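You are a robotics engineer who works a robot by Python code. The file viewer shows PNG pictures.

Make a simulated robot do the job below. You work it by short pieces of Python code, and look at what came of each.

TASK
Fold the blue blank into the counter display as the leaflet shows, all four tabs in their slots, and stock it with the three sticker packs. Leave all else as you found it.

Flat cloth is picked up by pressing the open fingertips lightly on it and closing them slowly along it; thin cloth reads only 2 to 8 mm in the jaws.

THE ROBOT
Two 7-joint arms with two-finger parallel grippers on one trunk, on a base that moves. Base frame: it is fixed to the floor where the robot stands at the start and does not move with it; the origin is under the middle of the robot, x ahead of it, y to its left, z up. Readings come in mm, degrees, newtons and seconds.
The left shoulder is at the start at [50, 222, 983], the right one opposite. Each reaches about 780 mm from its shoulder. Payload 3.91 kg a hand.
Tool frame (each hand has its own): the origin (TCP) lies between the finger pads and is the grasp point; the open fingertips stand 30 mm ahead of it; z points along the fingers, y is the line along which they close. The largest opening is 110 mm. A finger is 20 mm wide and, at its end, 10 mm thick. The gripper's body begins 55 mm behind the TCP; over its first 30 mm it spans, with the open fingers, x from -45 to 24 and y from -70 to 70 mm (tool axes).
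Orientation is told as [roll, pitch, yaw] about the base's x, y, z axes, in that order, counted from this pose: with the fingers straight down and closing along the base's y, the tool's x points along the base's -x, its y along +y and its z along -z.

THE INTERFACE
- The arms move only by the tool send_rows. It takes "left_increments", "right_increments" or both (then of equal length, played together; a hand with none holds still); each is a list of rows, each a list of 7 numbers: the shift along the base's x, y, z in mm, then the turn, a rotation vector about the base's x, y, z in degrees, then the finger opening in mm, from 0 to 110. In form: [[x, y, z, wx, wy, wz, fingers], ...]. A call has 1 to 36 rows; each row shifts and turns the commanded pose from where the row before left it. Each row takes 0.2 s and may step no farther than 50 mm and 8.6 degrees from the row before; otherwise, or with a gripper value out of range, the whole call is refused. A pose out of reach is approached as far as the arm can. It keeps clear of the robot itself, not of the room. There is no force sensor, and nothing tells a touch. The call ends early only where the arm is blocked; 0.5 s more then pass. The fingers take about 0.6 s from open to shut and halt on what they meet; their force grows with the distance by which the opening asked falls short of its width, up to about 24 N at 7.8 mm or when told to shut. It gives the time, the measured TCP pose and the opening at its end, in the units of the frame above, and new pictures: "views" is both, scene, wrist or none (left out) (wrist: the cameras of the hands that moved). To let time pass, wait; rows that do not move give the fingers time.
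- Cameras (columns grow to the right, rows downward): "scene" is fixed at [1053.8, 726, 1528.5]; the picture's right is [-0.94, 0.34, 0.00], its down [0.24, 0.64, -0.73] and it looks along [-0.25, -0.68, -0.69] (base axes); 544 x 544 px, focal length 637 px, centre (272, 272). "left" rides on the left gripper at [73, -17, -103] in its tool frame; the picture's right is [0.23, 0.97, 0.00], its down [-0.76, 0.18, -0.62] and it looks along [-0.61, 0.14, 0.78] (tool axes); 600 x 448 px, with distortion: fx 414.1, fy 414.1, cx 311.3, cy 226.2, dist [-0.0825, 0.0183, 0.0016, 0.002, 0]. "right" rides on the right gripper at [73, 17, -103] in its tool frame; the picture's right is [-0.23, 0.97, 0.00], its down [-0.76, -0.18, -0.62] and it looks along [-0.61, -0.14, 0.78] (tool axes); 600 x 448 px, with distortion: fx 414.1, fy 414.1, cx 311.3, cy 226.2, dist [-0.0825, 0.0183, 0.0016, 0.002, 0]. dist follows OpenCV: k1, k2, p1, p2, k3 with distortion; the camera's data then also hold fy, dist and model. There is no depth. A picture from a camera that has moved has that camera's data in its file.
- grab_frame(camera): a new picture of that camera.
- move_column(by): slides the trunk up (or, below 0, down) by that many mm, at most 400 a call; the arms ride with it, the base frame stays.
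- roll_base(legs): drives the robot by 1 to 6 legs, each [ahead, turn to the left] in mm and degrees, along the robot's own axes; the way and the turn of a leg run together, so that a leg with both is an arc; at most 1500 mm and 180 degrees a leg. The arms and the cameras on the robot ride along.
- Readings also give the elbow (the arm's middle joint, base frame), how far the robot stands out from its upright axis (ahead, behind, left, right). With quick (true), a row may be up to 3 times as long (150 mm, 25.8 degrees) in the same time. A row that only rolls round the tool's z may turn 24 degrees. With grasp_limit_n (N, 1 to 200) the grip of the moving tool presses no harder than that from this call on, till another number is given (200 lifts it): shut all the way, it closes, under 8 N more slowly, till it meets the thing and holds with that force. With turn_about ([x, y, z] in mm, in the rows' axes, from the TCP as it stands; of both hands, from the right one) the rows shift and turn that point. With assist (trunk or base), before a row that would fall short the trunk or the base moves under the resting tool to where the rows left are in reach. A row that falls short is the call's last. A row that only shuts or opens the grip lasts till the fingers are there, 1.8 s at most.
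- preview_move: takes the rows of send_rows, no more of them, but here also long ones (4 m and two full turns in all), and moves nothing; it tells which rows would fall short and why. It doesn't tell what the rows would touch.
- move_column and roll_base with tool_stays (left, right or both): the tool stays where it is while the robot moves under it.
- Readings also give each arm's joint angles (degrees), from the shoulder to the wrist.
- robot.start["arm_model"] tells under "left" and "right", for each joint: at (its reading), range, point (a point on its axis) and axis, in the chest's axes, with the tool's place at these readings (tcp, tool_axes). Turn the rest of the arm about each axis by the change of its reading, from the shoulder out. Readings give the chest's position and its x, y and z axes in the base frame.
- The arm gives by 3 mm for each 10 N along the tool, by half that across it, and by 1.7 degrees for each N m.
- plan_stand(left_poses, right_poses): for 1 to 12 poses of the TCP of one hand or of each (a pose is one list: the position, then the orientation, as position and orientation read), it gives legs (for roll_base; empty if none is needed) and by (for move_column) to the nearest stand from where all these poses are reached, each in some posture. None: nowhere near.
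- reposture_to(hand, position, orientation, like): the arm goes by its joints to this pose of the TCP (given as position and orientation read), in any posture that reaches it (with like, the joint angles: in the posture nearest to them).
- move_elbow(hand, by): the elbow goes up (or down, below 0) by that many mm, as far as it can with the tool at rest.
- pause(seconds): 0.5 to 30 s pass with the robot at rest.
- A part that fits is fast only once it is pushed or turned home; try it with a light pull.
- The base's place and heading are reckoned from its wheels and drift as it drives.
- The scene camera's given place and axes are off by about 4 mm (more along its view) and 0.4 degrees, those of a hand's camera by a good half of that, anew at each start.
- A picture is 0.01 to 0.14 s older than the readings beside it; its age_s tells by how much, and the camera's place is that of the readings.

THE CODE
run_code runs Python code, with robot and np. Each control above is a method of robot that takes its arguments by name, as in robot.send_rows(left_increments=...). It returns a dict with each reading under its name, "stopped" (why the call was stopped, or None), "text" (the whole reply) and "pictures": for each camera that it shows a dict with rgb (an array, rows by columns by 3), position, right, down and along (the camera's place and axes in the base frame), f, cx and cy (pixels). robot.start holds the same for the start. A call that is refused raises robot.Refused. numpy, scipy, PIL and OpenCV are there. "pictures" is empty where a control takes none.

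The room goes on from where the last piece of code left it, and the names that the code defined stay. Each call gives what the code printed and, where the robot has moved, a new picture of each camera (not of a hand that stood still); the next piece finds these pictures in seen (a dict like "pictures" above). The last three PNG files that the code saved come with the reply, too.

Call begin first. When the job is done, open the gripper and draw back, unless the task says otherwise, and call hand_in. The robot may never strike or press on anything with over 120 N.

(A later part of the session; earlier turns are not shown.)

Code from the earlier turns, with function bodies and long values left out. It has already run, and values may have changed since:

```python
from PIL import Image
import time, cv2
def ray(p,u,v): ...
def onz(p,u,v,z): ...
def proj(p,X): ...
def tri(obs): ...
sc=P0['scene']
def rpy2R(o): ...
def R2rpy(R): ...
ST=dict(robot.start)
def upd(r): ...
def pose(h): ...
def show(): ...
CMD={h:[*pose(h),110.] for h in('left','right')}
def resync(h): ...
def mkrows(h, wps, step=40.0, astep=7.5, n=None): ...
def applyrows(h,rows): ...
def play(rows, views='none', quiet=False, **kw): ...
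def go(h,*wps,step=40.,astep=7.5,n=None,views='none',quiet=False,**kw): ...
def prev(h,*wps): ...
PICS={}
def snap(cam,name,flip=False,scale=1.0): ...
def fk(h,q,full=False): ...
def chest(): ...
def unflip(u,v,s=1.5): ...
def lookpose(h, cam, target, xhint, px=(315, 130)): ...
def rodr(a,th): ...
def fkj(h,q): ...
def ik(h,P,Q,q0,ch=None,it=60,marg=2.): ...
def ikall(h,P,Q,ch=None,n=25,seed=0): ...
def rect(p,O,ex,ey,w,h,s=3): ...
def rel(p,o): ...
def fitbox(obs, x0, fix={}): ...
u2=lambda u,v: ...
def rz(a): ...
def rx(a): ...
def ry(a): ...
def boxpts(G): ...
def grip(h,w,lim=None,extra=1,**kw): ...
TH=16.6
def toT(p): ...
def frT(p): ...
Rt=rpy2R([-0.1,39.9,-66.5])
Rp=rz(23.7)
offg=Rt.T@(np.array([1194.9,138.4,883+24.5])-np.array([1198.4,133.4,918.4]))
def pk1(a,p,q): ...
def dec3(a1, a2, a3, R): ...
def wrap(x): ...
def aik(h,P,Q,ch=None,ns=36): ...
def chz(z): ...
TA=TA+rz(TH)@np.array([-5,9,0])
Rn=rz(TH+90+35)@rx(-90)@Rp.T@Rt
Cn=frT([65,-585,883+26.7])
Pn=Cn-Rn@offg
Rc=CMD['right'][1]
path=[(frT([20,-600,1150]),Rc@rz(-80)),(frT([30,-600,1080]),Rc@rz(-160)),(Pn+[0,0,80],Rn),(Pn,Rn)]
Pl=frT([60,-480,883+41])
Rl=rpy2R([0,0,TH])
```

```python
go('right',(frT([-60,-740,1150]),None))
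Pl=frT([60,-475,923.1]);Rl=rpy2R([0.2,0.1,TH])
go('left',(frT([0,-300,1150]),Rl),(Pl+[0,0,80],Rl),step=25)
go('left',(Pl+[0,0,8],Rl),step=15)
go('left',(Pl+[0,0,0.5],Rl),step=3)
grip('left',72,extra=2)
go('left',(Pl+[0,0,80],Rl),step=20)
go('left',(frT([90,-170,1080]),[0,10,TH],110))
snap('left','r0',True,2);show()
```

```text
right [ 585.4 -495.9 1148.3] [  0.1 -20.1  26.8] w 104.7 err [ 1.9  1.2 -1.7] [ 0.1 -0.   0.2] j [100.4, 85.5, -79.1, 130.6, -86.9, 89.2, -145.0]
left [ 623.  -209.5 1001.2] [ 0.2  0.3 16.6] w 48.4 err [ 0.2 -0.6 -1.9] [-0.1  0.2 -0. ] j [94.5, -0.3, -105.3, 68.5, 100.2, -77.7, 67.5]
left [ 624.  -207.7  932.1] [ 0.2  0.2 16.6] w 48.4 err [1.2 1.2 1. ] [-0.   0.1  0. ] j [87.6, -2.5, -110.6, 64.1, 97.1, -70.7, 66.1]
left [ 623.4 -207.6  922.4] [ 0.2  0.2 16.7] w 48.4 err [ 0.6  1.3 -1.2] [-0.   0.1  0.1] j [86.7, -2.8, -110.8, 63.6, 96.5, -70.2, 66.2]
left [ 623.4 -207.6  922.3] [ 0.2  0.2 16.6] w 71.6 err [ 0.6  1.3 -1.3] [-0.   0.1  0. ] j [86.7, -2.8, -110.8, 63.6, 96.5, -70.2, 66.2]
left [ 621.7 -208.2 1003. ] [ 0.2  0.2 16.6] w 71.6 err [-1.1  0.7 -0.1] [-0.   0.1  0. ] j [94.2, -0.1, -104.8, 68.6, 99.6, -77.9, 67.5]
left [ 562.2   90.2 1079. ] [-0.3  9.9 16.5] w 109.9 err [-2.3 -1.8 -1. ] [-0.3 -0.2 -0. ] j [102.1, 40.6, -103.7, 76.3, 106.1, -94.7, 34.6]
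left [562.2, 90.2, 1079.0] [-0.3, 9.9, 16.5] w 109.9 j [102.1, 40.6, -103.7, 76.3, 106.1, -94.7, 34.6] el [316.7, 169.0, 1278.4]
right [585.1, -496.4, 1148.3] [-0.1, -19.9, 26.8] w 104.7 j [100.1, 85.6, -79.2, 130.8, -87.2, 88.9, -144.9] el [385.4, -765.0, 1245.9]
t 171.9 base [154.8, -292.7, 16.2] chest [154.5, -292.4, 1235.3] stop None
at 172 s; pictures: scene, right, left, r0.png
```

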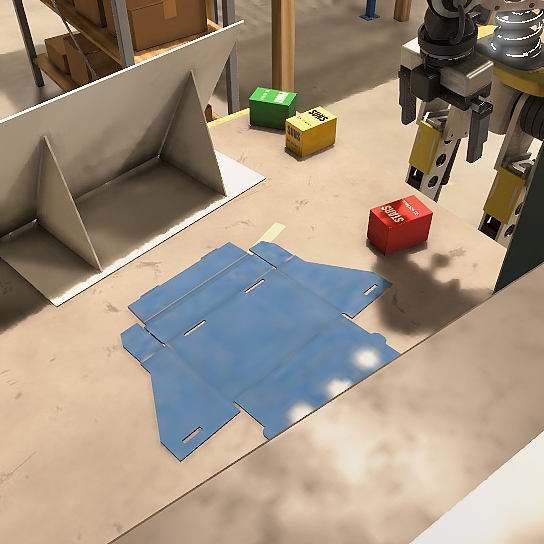

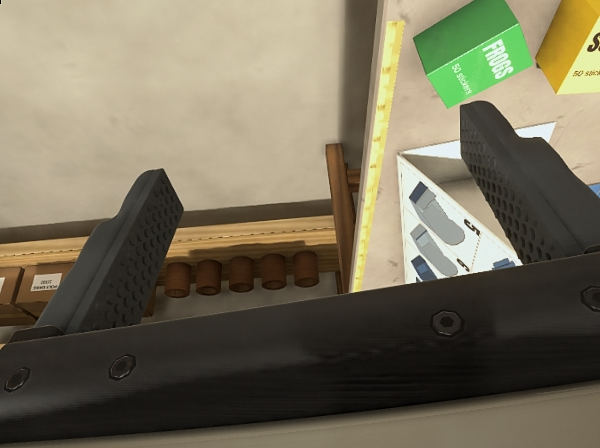

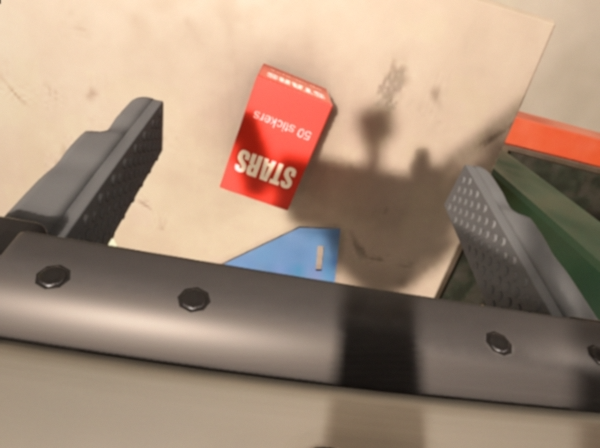

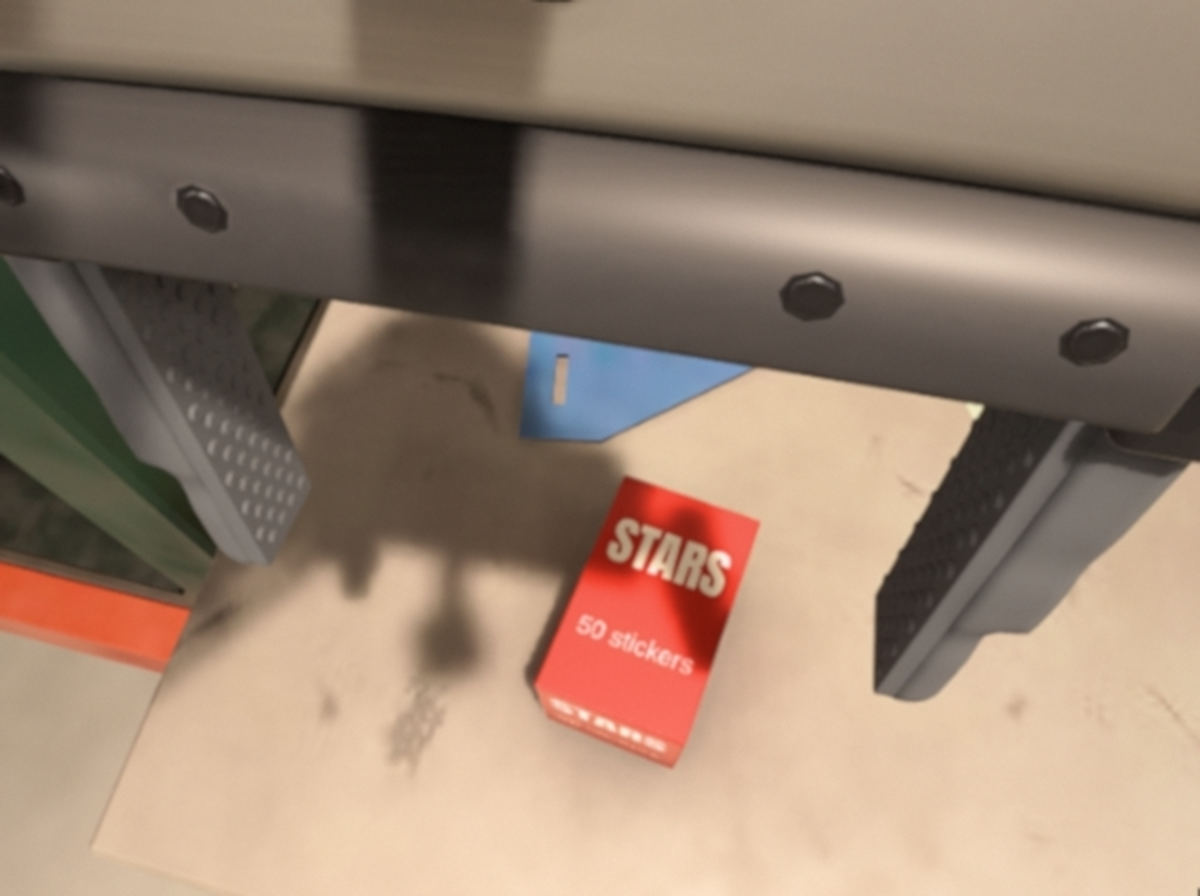

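```python
r0=PICS['r0']
RD=fitbox([(r0,*u2(u,v),k) for u,v,k in[(627,477,(1,1,1)),(760,522,(1,-1,1)),(686,745,(-1,-1,1)),(534,685,(-1,1,1)),(672,767,(-1,-1,0)),(546,720,(-1,1,0))]],[600,80,5,79,49,54,883],fix=dict(z0=883))
print('corner A',toT(onz(r0,*u2(93,847),883)),toT(onz(r0,*u2(330,301),883)))
Rg=rpy2R([0,0,RD[2]+90]);Pg=np.array([RD[0],RD[1],883+42])
print(aik('right',Pg,Rg)[:3])
Pd=frT([148,-598,925]);Rd=rpy2R([0,0,TH])
print(aik('right',Pd,Rd)[:3])
sr=seen['right'];print('green corners',[toT(onz(sr,u,v,936)) for u,v in[(429,77),(447,108),(533,64),(519,22)]],'stand',toT(onz(sr,397,154,885)),toT(onz(sr,556,123,885)))
```

```text
{'x': 595.5, 'y': 87.5, 'yaw': 7.2, 'L': 77.2, 'W': 48.3, 'H': 54.3, 'z0': 883.0} rms 0.62
corner A [  2.9  -6.1 883. ] [250.6  -3.7 883. ]
[]
[(array([  83.7,   23.2, -104.1,   59.6,   93.4,  -72.7,   36.3]), 42, array([ 560.3, -509.1, 1199.4])), (array([ 78.4,  23.9, -93.3,  59.6,  84.8, -77.8,  36.2]), 37, array([ 556.6, -513.5, 1177.8])), (array([ 73.1,  23.7, -82.4,  59.6,  76.3, -82.7,  35.4]), 32, array([ 551.4, -514.2, 1156.1]))]
green corners [array([  68.1, -628.2,  936. ]), array([ 105.3, -603.9,  936. ]), array([  60.8, -538.8,  936. ]), array([  20.3, -566.5,  936. ])] stand [ 224.  -625.2  885. ] [ 188.8 -437.3  885. ]
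at 172 s; pictures: none, as the robot has not moved
```

```python
for t in(20,30):
    Rg=rpy2R([0,-t,RD[2]+90]);Rd=rpy2R([0,-t,TH])
    print(t,[s for s in aik('right',Pg,Rg) if s[0][5]>0][:2],[s for s in aik('right',Pd,Rd) if s[0][5]>0][:2])
Rg=rpy2R([0,-25,RD[2]+90]);Rd=rpy2R([0,-25,TH])
Pg=np.array([RD[0],RD[1],883+41])+rz(RD[2]+90)@[-3,0,0];Pd=frT([145,-598,924])
prev('right',(frT([0,-450,1100]),[0,-25,60]),(Pg-Rg[:,2]*90,Rg),(Pg,Rg),(Pg+[0,0,110],Rg),(frT([70,-500,1040]),[0,-25,50]),(Pd+[0,0,100],Rd),(Pd,Rd))
```

```text
20 [] [(array([  80.5,   33.7, -100.7,   82. , -113.2,   61. , -123.7]), 46, array([ 550.5, -563.6, 1189. ])), (array([  72.7,   34.3,  -88.7,   82. , -119.2,   67. , -126.9]), 45, array([ 543. , -568. , 1159.4]))]
30 [] [(array([  80.9,   36.6, -104.7,   89.5, -127.3,   55.4, -111.1]), 37, array([ 546.8, -578.1, 1190.7])), (array([  72.3,   37.6,  -92.3,   89.5, -131.5,   61. , -116.5]), 32, array([ 537.7, -584.8, 1159.2]))]
right hand would fall short: row 6, 7, 8, 9, 10, 11, 12 (row 6: joint 7 at its end (1 is at the shoulder); short by 13.0 mm and 2.0 degrees; another posture of the arm reaches the last pose; with assist the robot looks for a place from which the rows are in reach)
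at 172 s; pictures: scene
```

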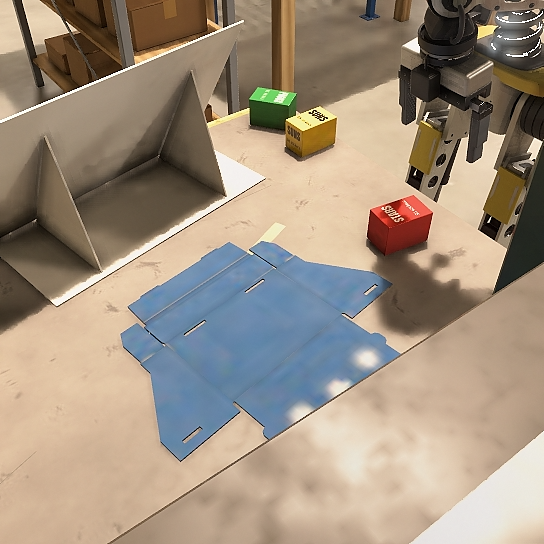

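```python
Rg=rpy2R([0,0,RD[2]]);Pg=np.array([RD[0],RD[1],883+42])
Pd=frT([80,-370,924]);Rd=rpy2R([0,0,TH-70])
prev('left',(Pg+[0,0,70],Rg),(Pg,Rg),(Pg+[0,0,40],Rg),(Pd+[0,0,40],Rd),(Pd,Rd))
go('left',(Pg+[0,0,70],Rg,90));go('left',(Pg,Rg),step=20)
grip('left',0,extra=2); zg=ST['left_position'][2]
go('left',(Pg+[0,0,10],None),step=4);go('left',(Pg+[0,0,35],None),step=10)
assert ST['left_gripper_width']>44
go('left',(Pd+[0,0,35],Rd),step=25)
go('left',(Pd+[0,0,8],Rd),step=15);go('left',([Pd[0],Pd[1],zg+0.5],Rd),step=3)
grip('left',85,extra=2)
go('left',(Pd+[0,0,80],Rd),step=20)
go('left',(frT([0,-120,1120]),[0,0,TH],110))
go('right',(frT([60,-400,1060]),[0,5,TH+20],110))
snap('right','r1',True,2)
```

```text
every row is in reach
left [595.6  89.2 993.9] [-0.1  0.1  7.1] w 90.0 err [ 0.1  1.7 -1.1] [-0.1  0.1 -0.1] j [93.5, 38.9, -105.9, 76.6, 96.1, -77.3, 27.4]
left [595.1  88.  924.3] [-0.2 -0.1  7.2] w 90.0 err [-0.4  0.5 -0.7] [-0.2 -0.1  0. ] j [86.7, 36.7, -108.6, 72.8, 93.8, -69.5, 26.7]
left [595.   87.9 924.4] [-0.1 -0.1  7.2] w 48.7 err [-0.5  0.4 -0.6] [-0.1 -0.1  0. ] j [86.7, 36.8, -108.6, 72.9, 93.7, -69.5, 26.8]
left [594.8  87.1 934.9] [-0.1 -0.1  7.2] w 48.7 err [-0.7 -0.4 -0.1] [-0.1 -0.1  0. ] j [87.8, 37.2, -108.0, 73.8, 93.9, -70.7, 27.2]
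left [594.4  86.5 960.4] [-0.2 -0.1  7.2] w 48.7 err [-1.1 -1.   0.4] [-0.2 -0.1  0. ] j [90.2, 38.2, -106.9, 75.5, 94.5, -73.7, 27.5]
left [ 610.5 -101.7  958.8] [  0.1   0.  -53.5] w 48.7 err [-1.5  0.8 -0.2] [ 0.1 -0.1 -0.1] j [89.3, 16.8, -105.9, 78.4, 92.5, -74.1, -8.3]
left [ 610.8 -103.4  933.1] [  0.1   0.  -53.3] w 48.7 err [-1.2 -0.9  1.1] [ 0.1 -0.1  0.1] j [86.3, 15.7, -106.6, 76.1, 90.6, -72.0, -8.7]
left [ 611.5 -102.3  924.9] [  0.1  -0.1 -53.3] w 48.7 err [-0.5  0.2  0. ] [-0.  -0.1  0.1] j [85.4, 15.5, -106.9, 75.4, 90.1, -71.3, -8.9]
left [ 611.5 -102.4  924.8] [  0.1  -0.1 -53.3] w 84.9 err [-0.5  0.1 -0.1] [-0.  -0.1  0.1] j [85.4, 15.4, -106.9, 75.4, 90.0, -71.3, -8.9]
left [ 610.7 -102.  1004.7] [  0.2  -0.1 -53.3] w 84.9 err [-1.3  0.5  0.7] [ 0.  -0.2  0.1] j [94.0, 17.9, -103.3, 80.3, 95.7, -78.6, -8.2]
left [ 462.7  115.  1121.6] [-0.2 -0.3 16.8] w 107.6 err [-1.2  0.8  1.6] [-0.1 -0.3  0.2] j [113.8, 65.0, -104.5, 108.0, 101.6, -93.5, 42.7]
right [ 601.3 -137.2 1058.1] [-0.2  5.5 36.4] w 108.8 err [-0.1 -0.2 -1.9] [-0.5  0.3 -0.2] j [92.5, 3.5, -90.7, 67.9, -83.8, 94.4, -135.6]
at 188 s; pictures: scene, right, left, r1.png
```

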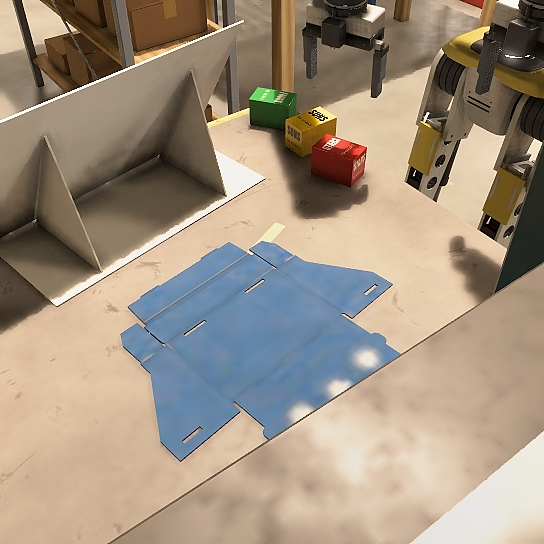

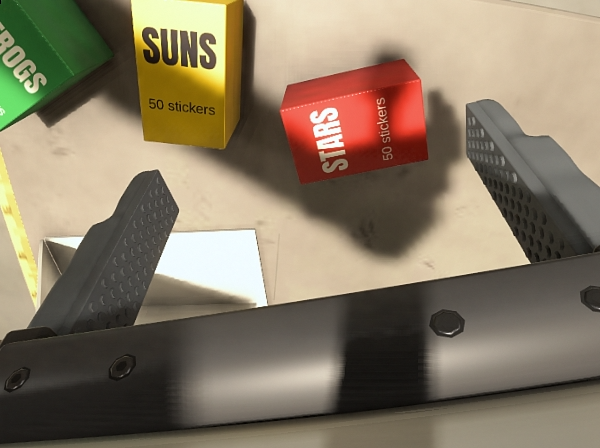

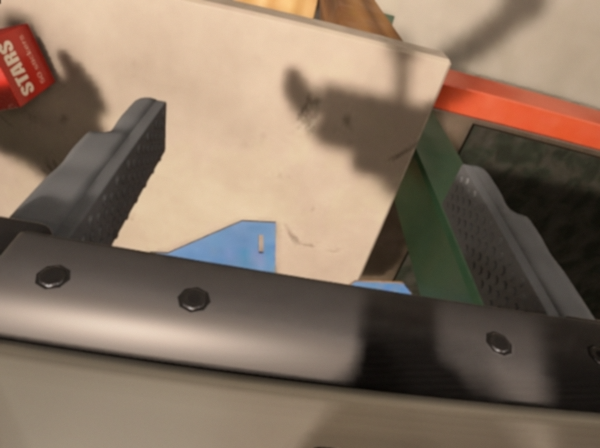

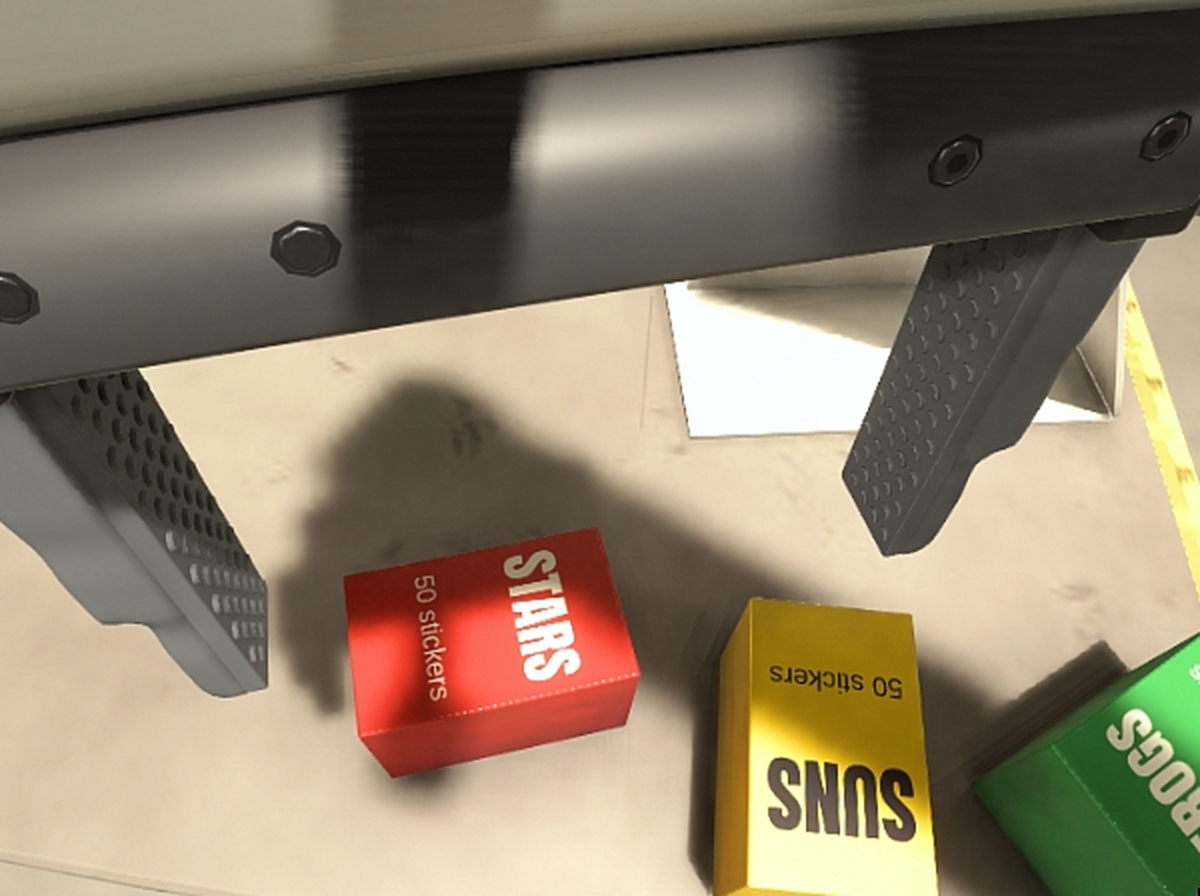

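```python
r1=PICS['r1']
RD=fitbox([(r1,*u2(u,v),k) for u,v,k in[(598,528,(1,1,1)),(639,675,(1,-1,1)),(360,736,(-1,-1,1)),(344,576,(-1,1,1)),(626,725,(1,-1,0)),(393,777,(-1,-1,0))]],[611,-102,-53,79,49,54,883],fix=dict(z0=883))
Rg=rpy2R([0,-12,RD[2]+90]);Pg=np.array([RD[0],RD[1],883+42])+rz(RD[2]+90)@[-3,0,0]
Pd=frT([148,-590,925]);Rd=rpy2R([0,-12,TH+8])
prev('right',(Pg+[0,0,70],Rg),(Pg,Rg),(Pg+[0,0,75],Rg),(Pd+[0,0,75],Rd),(Pd,Rd))
go('right',(Pg+[0,0,70],Rg,104));go('right',(Pg,Rg),step=20)
grip('right',0,extra=2); zg=ST['right_position'][2]
go('right',(Pg+[0,0,10],None),step=4);go('right',(Pg+[0,0,35],None),step=10)
assert ST['right_gripper_width']>74
go('right',(Pg+[0,0,72],None),(frT([120,-590,997]),Rd),step=20)
go('right',(Pd+[0,0,65],Rd),step=15)
```

```text
{'x': 612.3, 'y': -106.4, 'yaw': -53.5, 'L': 78.7, 'W': 48.4, 'H': 54.6, 'z0': 883.0} rms 0.23
every row is in reach
right [ 611.2 -110.5  992.1] [  0.1 -12.2  36.3] w 104.4 err [ 1.3 -2.4 -2.9] [ 0.2 -0.1 -0.2] j [87.3, 5.8, -96.6, 78.0, -101.1, 75.4, -125.7]
right [ 610.6 -110.7  923.9] [  0.1 -12.   36.4] w 104.4 err [ 0.7 -2.6 -1.1] [ 0.1  0.1 -0.1] j [80.7, 4.1, -100.9, 73.7, -105.9, 69.0, -126.0]
right [ 608.8 -109.8  924. ] [  0.1 -12.   36.4] w 78.3 err [-1.1 -1.7 -1. ] [ 0.1  0.1 -0.1] j [80.7, 4.1, -100.8, 73.8, -105.9, 69.0, -125.9]
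right [ 610.8 -110.3  933.5] [  0.2 -12.   36.4] w 78.3 err [ 0.9 -2.2 -1.5] [ 0.2  0.1 -0.1] j [81.6, 4.4, -100.3, 74.5, -105.3, 69.8, -125.8]
right [ 610.8 -107.9  958.1] [  0.1 -12.   36.4] w 78.3 err [ 0.9  0.2 -1.9] [ 0.1  0.1 -0.1] j [84.1, 4.8, -98.8, 75.9, -103.4, 72.2, -125.8]
right [ 714.6 -303.6  995. ] [  0.2 -11.8  24.7] w 78.3 err [ 1.4 -1.7 -2. ] [0.1 0.3 0.1] j [88.0, 36.0, -96.5, 86.9, -99.4, 73.5, -135.6]
right [ 740.6 -294.9  988.4] [  0.1 -11.8  24.7] w 78.3 err [ 0.6 -1.  -1.6] [0.  0.2 0.1] j [87.0, 32.0, -96.1, 78.0, -98.4, 72.7, -140.5]
at 198 s; pictures: scene, right
```

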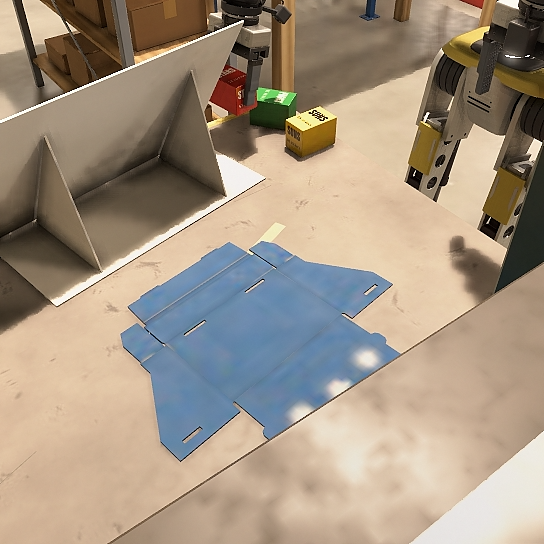

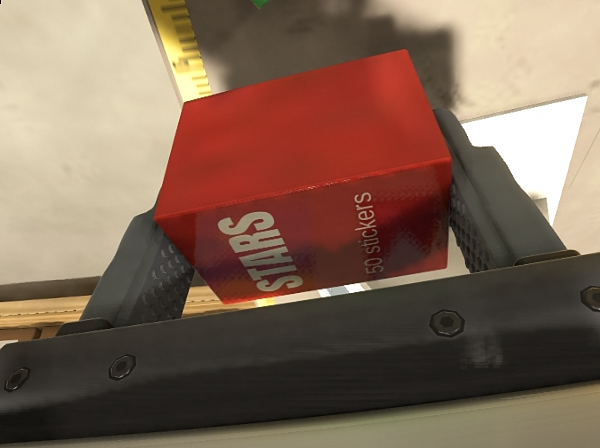

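```python
go('right',(Pd+[0,0,8],Rd),step=15);go('right',([Pd[0],Pd[1],zg+1],Rd),step=3)
grip('right',100,extra=2)
go('right',(Pd-Rd[:,2]*80,Rd),step=20)
go('right',(frT([40,-480,1080]),[0,-20,TH+20],110))
Bc=np.array([875,185,884.])
for i,(cam,xh) in enumerate([(frT([130,-300,1180]),[-1,-0.3,0]),(frT([230,-260,1130]),[-1,-0.3,0])]):
    P,R=lookpose('right',cam,Bc,xh,px=(315,130));print(toT(P),R2rpy(R));prev('right',(P,R))
```

```text
right [ 740.4 -293.6  932.7] [  0.1 -11.8  24.7] w 78.3 err [ 0.4  0.3 -0.3] [0.  0.2 0.1] j [81.3, 30.3, -97.9, 74.4, -101.7, 66.8, -140.8]
right [ 741.2 -294.6  925.7] [  0.1 -11.9  24.7] w 78.3 err [ 1.2 -0.7  0.7] [0.  0.1 0.1] j [80.5, 30.1, -98.1, 73.9, -102.1, 65.9, -140.9]
right [ 741.5 -295.5  923.4] [  0.1 -11.9  24.7] w 100.4 err [ 1.5 -1.6 -1.6] [0.  0.1 0.1] j [80.4, 30.1, -98.2, 73.9, -102.2, 65.8, -140.8]
right [ 725.6 -302.2 1003.9] [  0.  -11.9  24.6] w 100.4 err [ 0.7 -1.3  0.6] [-0.   0.1  0. ] j [89.5, 35.0, -96.9, 84.1, -97.6, 73.7, -137.6]
right [ 603.  -218.8 1079.3] [ -0.4 -20.   36.5] w 108.2 err [-2.1  0.6 -0.7] [-0.3 -0.2 -0.2] j [97.1, 30.3, -92.8, 109.1, -101.4, 78.7, -119.8]
[ 230.2 -276.5 1103.8] [ 30.3 -15.    9.9]
right hand would fall short: row 3 (row 3: joint 2 at its end (1 is at the shoulder); short by 24.0 mm and 3.0 degrees; no clear posture reaches the last pose from here; it does with the base 100.0 mm ahead and 0.0 to the left; it does with the tool turned by [26.0, -14.0, -5.0] degrees about the base axes; with assist the robot looks for a place from which the rows are in reach)
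[ 321.  -237.7 1042.7] [26.1 -9.6 13.2]
right hand would fall short: row 3, 4 (row 3: joint 2 at its end (1 is at the shoulder); short by 55.0 mm and 5.0 degrees; no clear posture reaches the last pose from here; it does with the base 300.0 mm ahead and 0.0 to the left; with assist the robot looks for a place from which the rows are in reach)
at 204 s; pictures: scene, right
```

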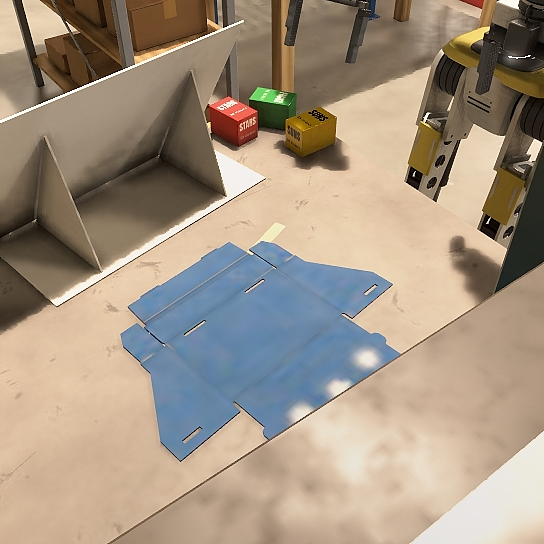

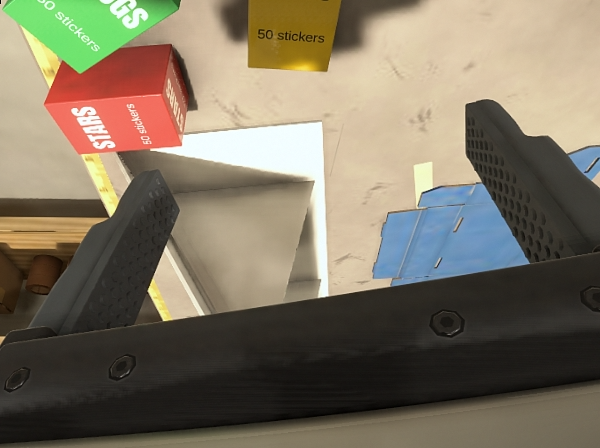

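```python
def onplane(p,u,v,X0,n):
    o,d=ray(p,u,v);return o+d*((np.array(X0)-o)@n)/(d@n)
x,y,hd=ST['robot x, y, heading'];Z=rz(hd)
for (u,v,off) in [(478,100,0),(475,58,0),(428,178,-150),(497,228,150)]:
    print((u,v),Z.T@(onplane(seen['scene'],u,v,np.array([x,y,0])+Z@[0,off,0],Z[:,1])-[x,y,0]))
go('left',(frT([-40,-170,1180]),[0,-35,TH+35]));snap('left','k0',True,1.5)
go('left',(frT([90,-250,1180]),[0,-35,TH+55]));snap('left','k1',True,1.5)
```

```text
(478, 100) [ 73.8  -0.  871.8]
(475, 58) [117.4  -0.  975.9]
(428, 178) [ -10.  -150.   554.5]
(497, 228) [110.8 150.  641.4]
left [ 437.6   53.2 1181.9] [ -0.2 -35.4  51.6] w 107.6 err [-2.3 -1.7  1.9] [ 0.2 -0.4 -0.1] j [124.7, 58.5, -101.6, 136.4, 81.9, -101.9, 107.7]
left [ 588.4   16.1 1179. ] [  0.5 -35.   71.6] w 107.6 err [ 1.1  0.8 -1. ] [0.1 0.4 0.3] j [116.3, 25.8, -105.4, 93.9, 82.7, -102.9, 117.1]
at 207 s; pictures: scene, left, k0.png, k1.png
```

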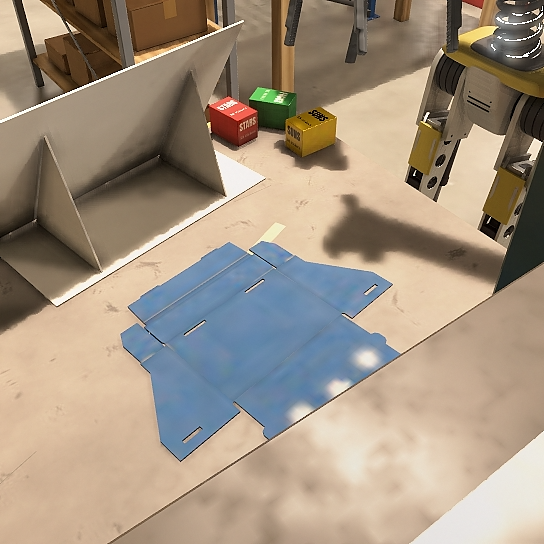

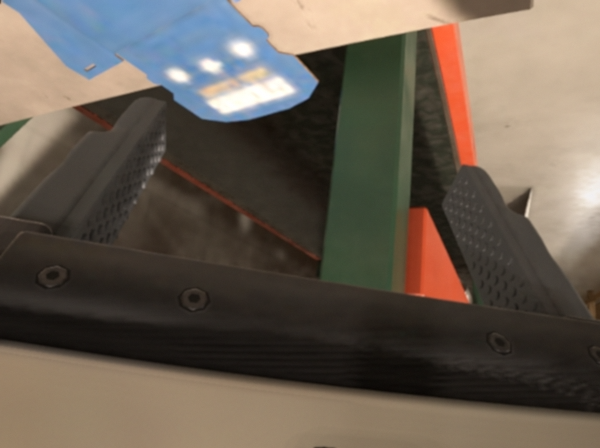

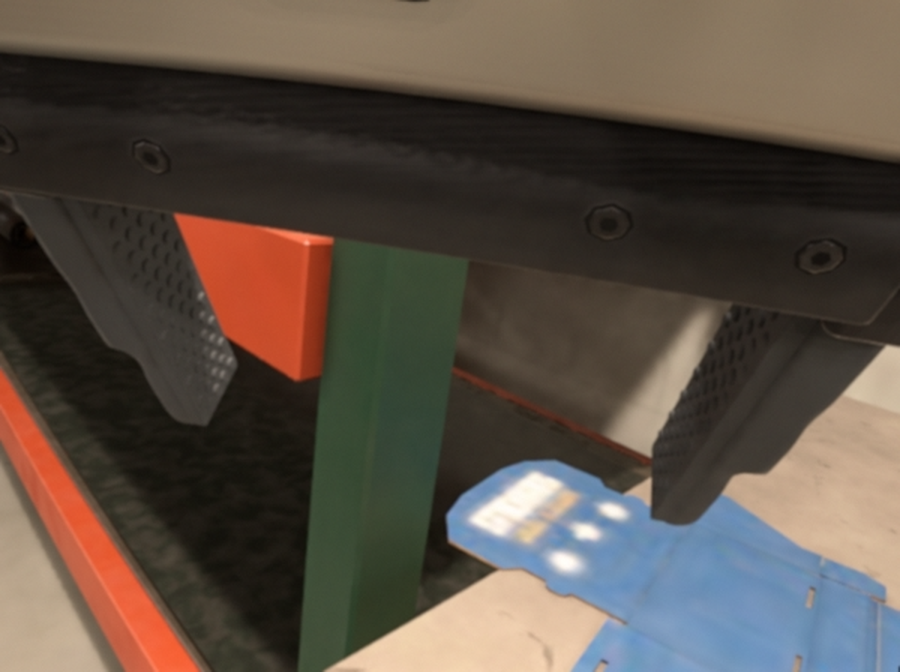

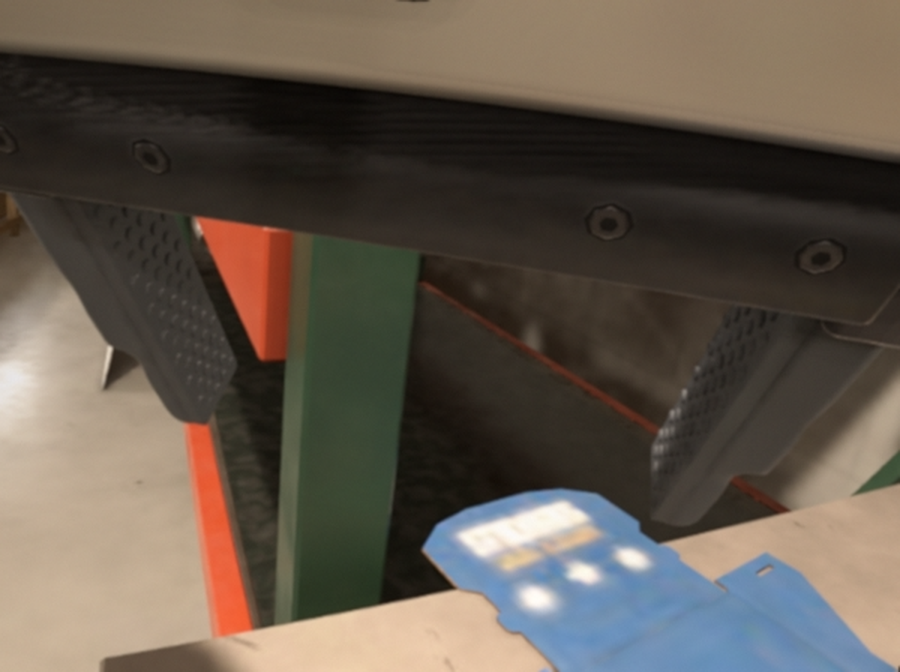

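```python
k0,k1=PICS['k0'],PICS['k1']
def vedge(obs):
    A=np.zeros((2,2));b=np.zeros(2)
    for p,u,v in obs:
        o,d=ray(p,u,v);d=d[:2]/np.linalg.norm(d[:2]);M=np.eye(2)-np.outer(d,d);A+=M;b+=M@o[:2]
    return toT([*np.linalg.solve(A,b),0])
print('post near corner',vedge([(k0,*unflip(375,400)),(k1,*unflip(301,400))]))
print('post far corner',vedge([(k0,*unflip(446,400)),(k1,*unflip(402,400))]))
X,e=tri([(k0,*unflip(300,380)),(k1,*unflip(261,360))]);print('beam',toT(X),e, toT(onplane(k0,*unflip(308,243),X,rz(TH)[:,1])))
for nm,pts in [('header',[(423,550),(437,525),(516,491),(560,488),(596,493),(640,521),(456,588),(485,591)])]:
    print([toT(onz(k1,*unflip(u,v),884)) for u,v in pts])
for z in(1150,1190): print('shelf edge',toT(onz(sc,215/2,1087/2,z)),toT(onz(sc,1087/2,528/2,z)))
```

```text
post near corner [138.2  45.2   0. ]
post far corner [219.3  50.8   0. ]
beam [ 120.7  111.9 1041.7] [0.3, 0.3] [ 118.2  111.9 1146.3]
[array([254.1,  46.4, 884. ]), array([281.8,  77.7, 884. ]), array([390.3, 112.8, 884. ]), array([442.9, 106.3, 884. ]), array([477.7,  87.4, 884. ]), array([489.7,  29.8, 884. ]), array([260.8,  -6.2, 884. ]), array([282.4, -16.2, 884. ])]
shelf edge [ 719.9  106.9 1150. ] [ 303.3  111.  1150. ]
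shelf edge [ 722.1  127.1 1190. ] [ 349.4  130.8 1190. ]
at 207 s; pictures: none, as the robot has not moved
```

```python
go('left',rel([380,200,1150],[0,-10,0]))
go('right',rel([380,-180,1150],[0,-10,0]))
r=upd(robot.roll_base(legs=[[0,55],[155,0],[0,-54.7]])); show()
for h in CMD: resync(h)
print(toT([*ST['robot x, y, heading'][:2],0]))
print('cornerA',toT(onz(seen['left'],300,100,883)))
```

```text
left [ 462.2    6.5 1150.3] [  0.1 -10.1  16.1] w 107.6 err [-1.2  0.6  0.3] [ 0.1 -0.1 -0.2] j [113.8, 56.0, -95.2, 122.9, 99.8, -91.1, 66.4]
right [ 569.3 -361.  1148. ] [  0.  -10.3  16.3] w 108.2 err [-0.6 -1.5 -2. ] [ 0.1 -0.3  0.1] j [106.7, 52.3, -87.5, 122.7, -82.7, 94.1, -109.3]
left [505.9, 158.0, 1150.6] [0.1, -10.1, 17.6] w 107.6 j [113.8, 56.0, -95.0, 122.7, 99.8, -91.2, 66.4] el [274.4, 353.5, 1303.4]
right [622.0, -205.9, 1147.3] [0.0, -10.0, 17.4] w 108.2 j [106.6, 52.0, -87.5, 122.5, -82.4, 94.4, -108.8] el [570.2, -502.1, 1292.4]
t 216.8 base [208.2, -151.1, 17.9] chest [203.3, -150.0, 1233.6] stop None
[-320.9 -301.2    0. ]
cornerA [296.7  81.7 883. ]
at 217 s; pictures: scene, right, left
```

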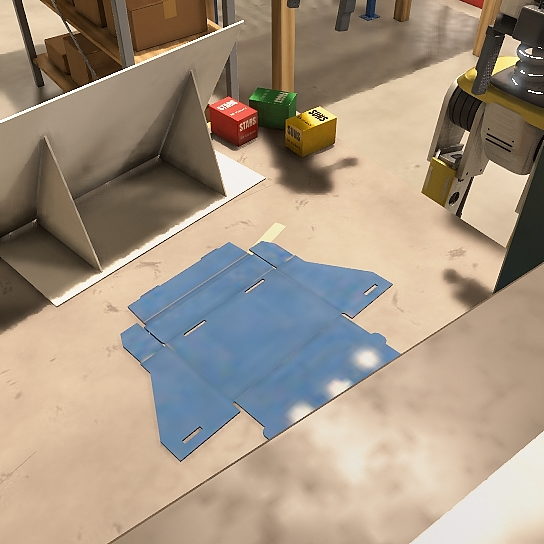

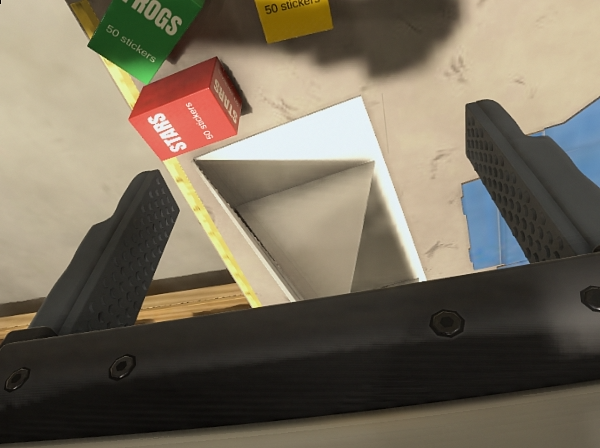

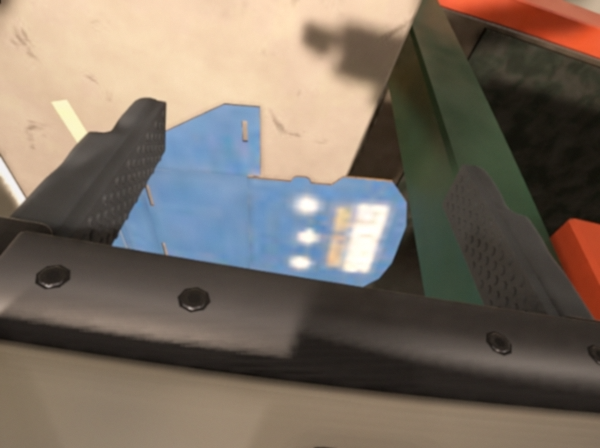

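```python
go('left',rel([300,280,1150],[0,-10,0]))
def tpose(u,v,z,tilt,head,flip=False):
    # fingers point down, leaning by tilt toward table heading head; flip: camera on the far/top side
    R=rpy2R([0,-tilt,TH+head])
    return frT([u,v,z]),(R@rz(180) if flip else R)
Rc=CMD['right'][1]
go('right',(frT([50,-420,1150]),Rc@rz(90)),(frT([50,-400,1150]),Rc@rz(175)),astep=12)
views=[tpose(260,-230,1130,40,20,True),tpose(250,-200,1050,50,20,True),tpose(170,-260,1170,50,30,True),tpose(280,-280,1020,45,10,True)]
prev('right',*views)
```

```text
left [ 408.5  205.7 1148.3] [  0.1 -10.2  17.5] w 107.6 err [ 0.9 -1.9 -1.7] [ 0.2 -0.2 -0.4] j [116.6, 79.9, -91.4, 138.1, 103.0, -97.6, 58.9]
Traceback (most recent call last):
  File "code49", line 8, in <module>
    go('right',(frT([50,-420,1150]),Rc@rz(90)),(frT([50,-400,1150]),Rc@rz(175)),astep=12)
    ~~^^^^^^^^^^^^^^^^^^^^^^^^^^^^^^^^^^^^^^^^^^^^^^^^^^^^^^^^^^^^^^^^^^^^^^^^^^^^^^^^^^^
  File "code5", line 42, in go
    return play({h:rows},views,quiet,**kw)
  File "code5", line 30, in play
    r=upd(robot.send_rows(**a,views=views if i+36>=n else 'none',**kw))
          ~~~~~~~~~~~~~~~^^^^^^^^^^^^^^^^^^^^^^^^^^^^^^^^^^^^^^^^^^^^^
Refused: row 1 steps farther than a row can; nothing moved
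at 218 s; pictures: scene, left
```

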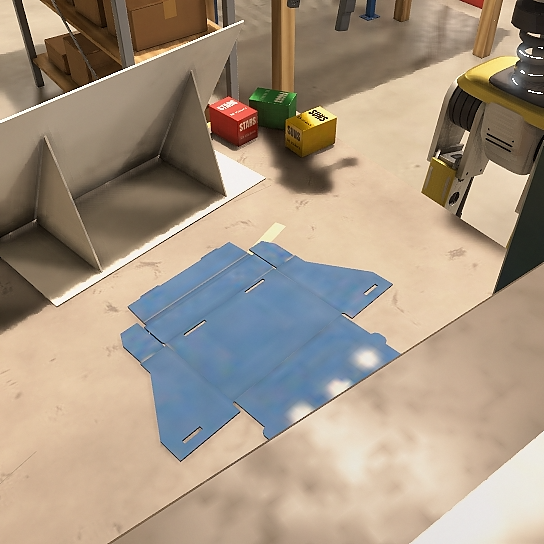

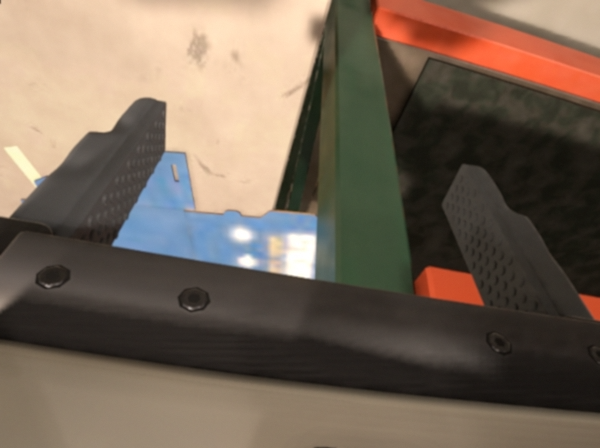

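```python
go('right',(frT([50,-420,1150]),Rc@rz(90)),(frT([50,-400,1150]),Rc@rz(175)))
views=[tpose(260,-230,1130,40,20,True),tpose(250,-200,1050,50,20,True),tpose(170,-260,1170,50,30,True),tpose(280,-280,1020,45,10,True)]
prev('right',*views)
```

```text
right [ 591.8 -141.2 1148.9] [   1.     9.9 -157.9] w 108.2 err [-0.  -1.4 -1.1] [-0.1  0.  -0.4] j [114.1, 37.9, -94.6, 119.8, -78.3, 88.2, 76.8]
every row is in reach
at 223 s; pictures: scene, right
```

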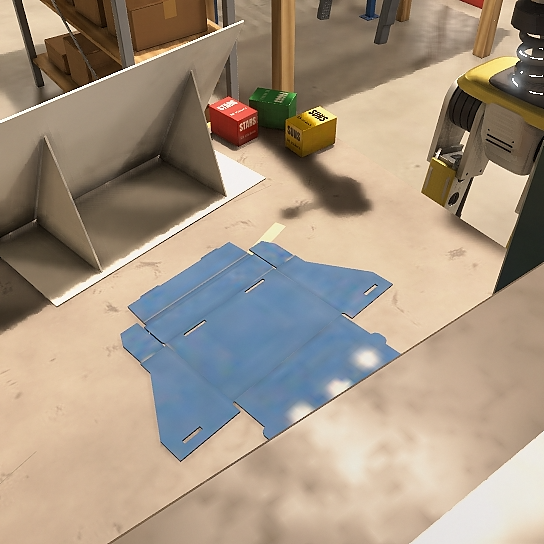

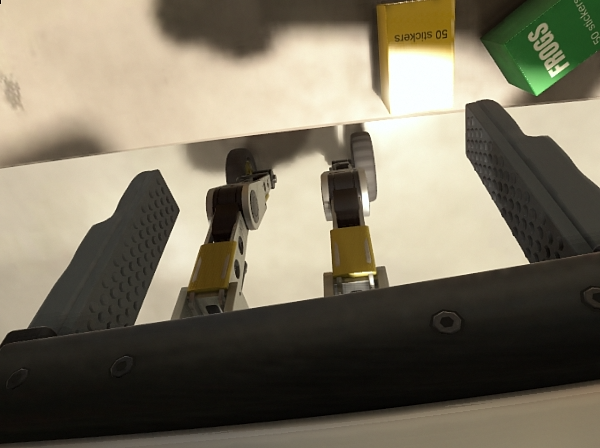

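```python
for i,v in enumerate(views):
    go('right',v); PICS['b%d'%i]=robot.grab_frame(camera='right')['pictures']['right']
Image.fromarray(np.vstack([np.hstack([PICS['b%d'%(2*j+i)]['rgb'] for i in(0,1)]) for j in(0,1)])).save('m.png')
```

```text
right [ 744.4   81.7 1129.4] [  -0.1   39.9 -143.6] w 108.2 err [-0.1 -1.4 -0.6] [ 0.   0.1 -0.1] j [102.7, 7.3, -99.8, 76.3, -109.1, 60.7, 58.7]
right [ 726.8  108.1 1050.5] [  -0.4   49.7 -143.8] w 108.2 err [ 0.4 -0.9  0.5] [ 0.   0.4 -0.1] j [94.0, 3.9, -106.5, 80.5, -134.3, 54.5, 80.1]
right [ 665.9   28.4 1170.3] [  -0.1   50.  -133.8] w 108.2 err [-0.9 -0.2  0.3] [ 0.   0.  -0.3] j [110.0, 23.2, -100.0, 109.6, -120.4, 58.5, 72.0]
right [ 776.5   39.8 1021.1] [  -0.3   44.9 -153.7] w 108.2 err [-1.5 -1.1  1.1] [ 0.1  0.2 -0.1] j [92.2, 10.6, -108.4, 78.9, -130.8, 55.5, 79.8]
at 228 s; pictures: scene, right, m.png
```

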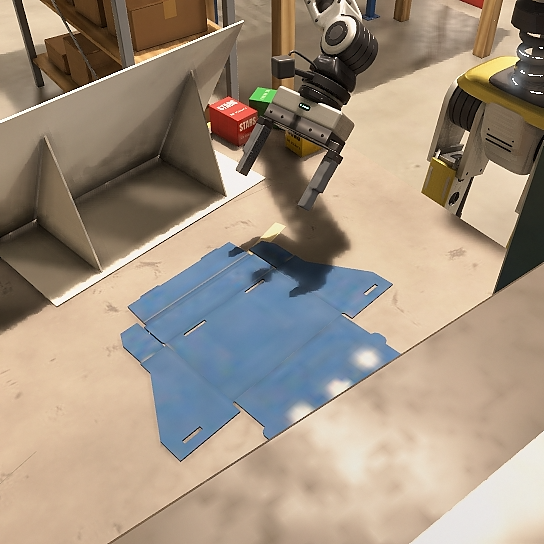

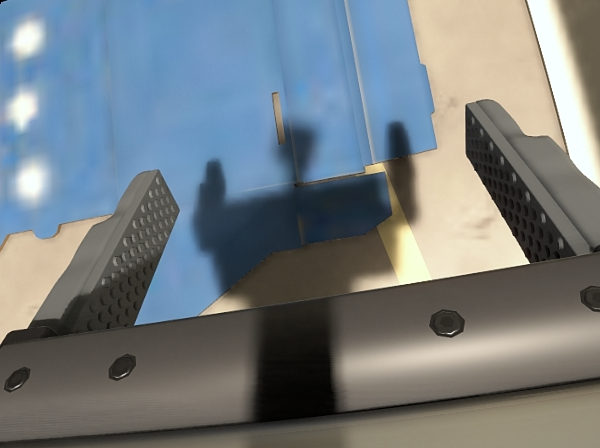

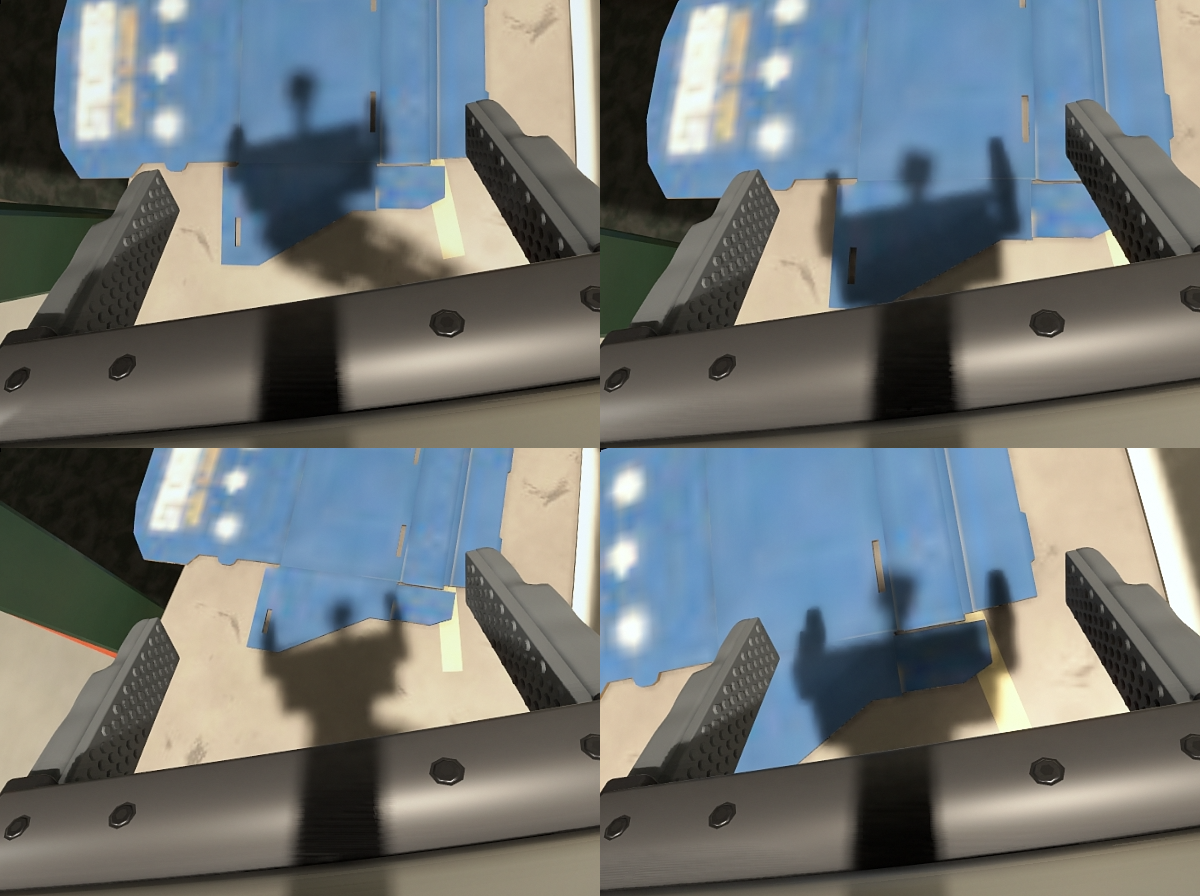

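```python
for i,v in enumerate([tpose(280,-220,1150,60,20,True),tpose(260,-270,1030,68,10,True)]):
    go('right',v); PICS['b%d'%(i+4)]=robot.grab_frame(camera='right')['pictures']['right']
b0=PICS['b0']
# blank frame guess from near slot and wing slot
def rectB(p,O,yaw,x0,x1,y0,y1,s=2.5,grid=True):
    Z=rz(yaw);im=rect(p,O+Z@[x0,y1,0],Z[:,0],-Z[:,1],x1-x0,y1-y0,s).copy()
    if grid:
        for x in range(int(np.ceil(x0/10))*10,int(x1),10):
            u=int(round((x-x0)*s));cv2.line(im,(u,0),(u,12 if x%50==0 else 5),(255,0,0),1)
            if x%50==0: cv2.putText(im,str(x),(u-10,25),0,0.4,(255,0,0),1)
        for y in range(int(np.ceil(y0/10))*10,int(y1),10):
            v=int(round((y1-y)*s));cv2.line(im,(0,v),(12 if y%50==0 else 5,v),(255,0,0),1)
            if y%50==0: cv2.putText(im,str(y),(14,v+4),0,0.4,(255,0,0),1)
    return im
c1=onz(b0,378,165,884.5);print(c1,toT(c1))
yaw=25.4;O=c1+rz(yaw)@[102,0,0]
Image.fromarray(rectB(PICS['b4'],O,yaw,-215,215,-110,350,2.5)).save('r4.png')
Image.fromarray(rectB(PICS['b0'],O,yaw,-215,100,-110,350,2.5)).save('r0.png')
Image.fromarray(rectB(PICS['b5'],O,yaw,-215,215,-110,200,2.5)).save('r5.png')
```

```text
right [ 757.9   99.4 1150. ] [  -0.2   59.9 -143.6] w 108.2 err [-2.9  1.   0. ] [ 0.   0.1 -0. ] j [101.8, 8.7, -103.7, 83.3, -136.5, 53.0, 79.6]
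right [ 753.2   44.7 1028.5] [  -0.1   68.1 -153.7] w 108.2 err [-2.7 -0.  -1.5] [ 0.1 -0.1 -0.2] j [95.6, 7.3, -123.5, 90.7, -164.0, 62.9, 116.7]
[802.2  82.1 884.5] [ 315.  -247.4  884.5]
at 231 s; pictures: scene, right, r4.png, r0.png, r5.png
```

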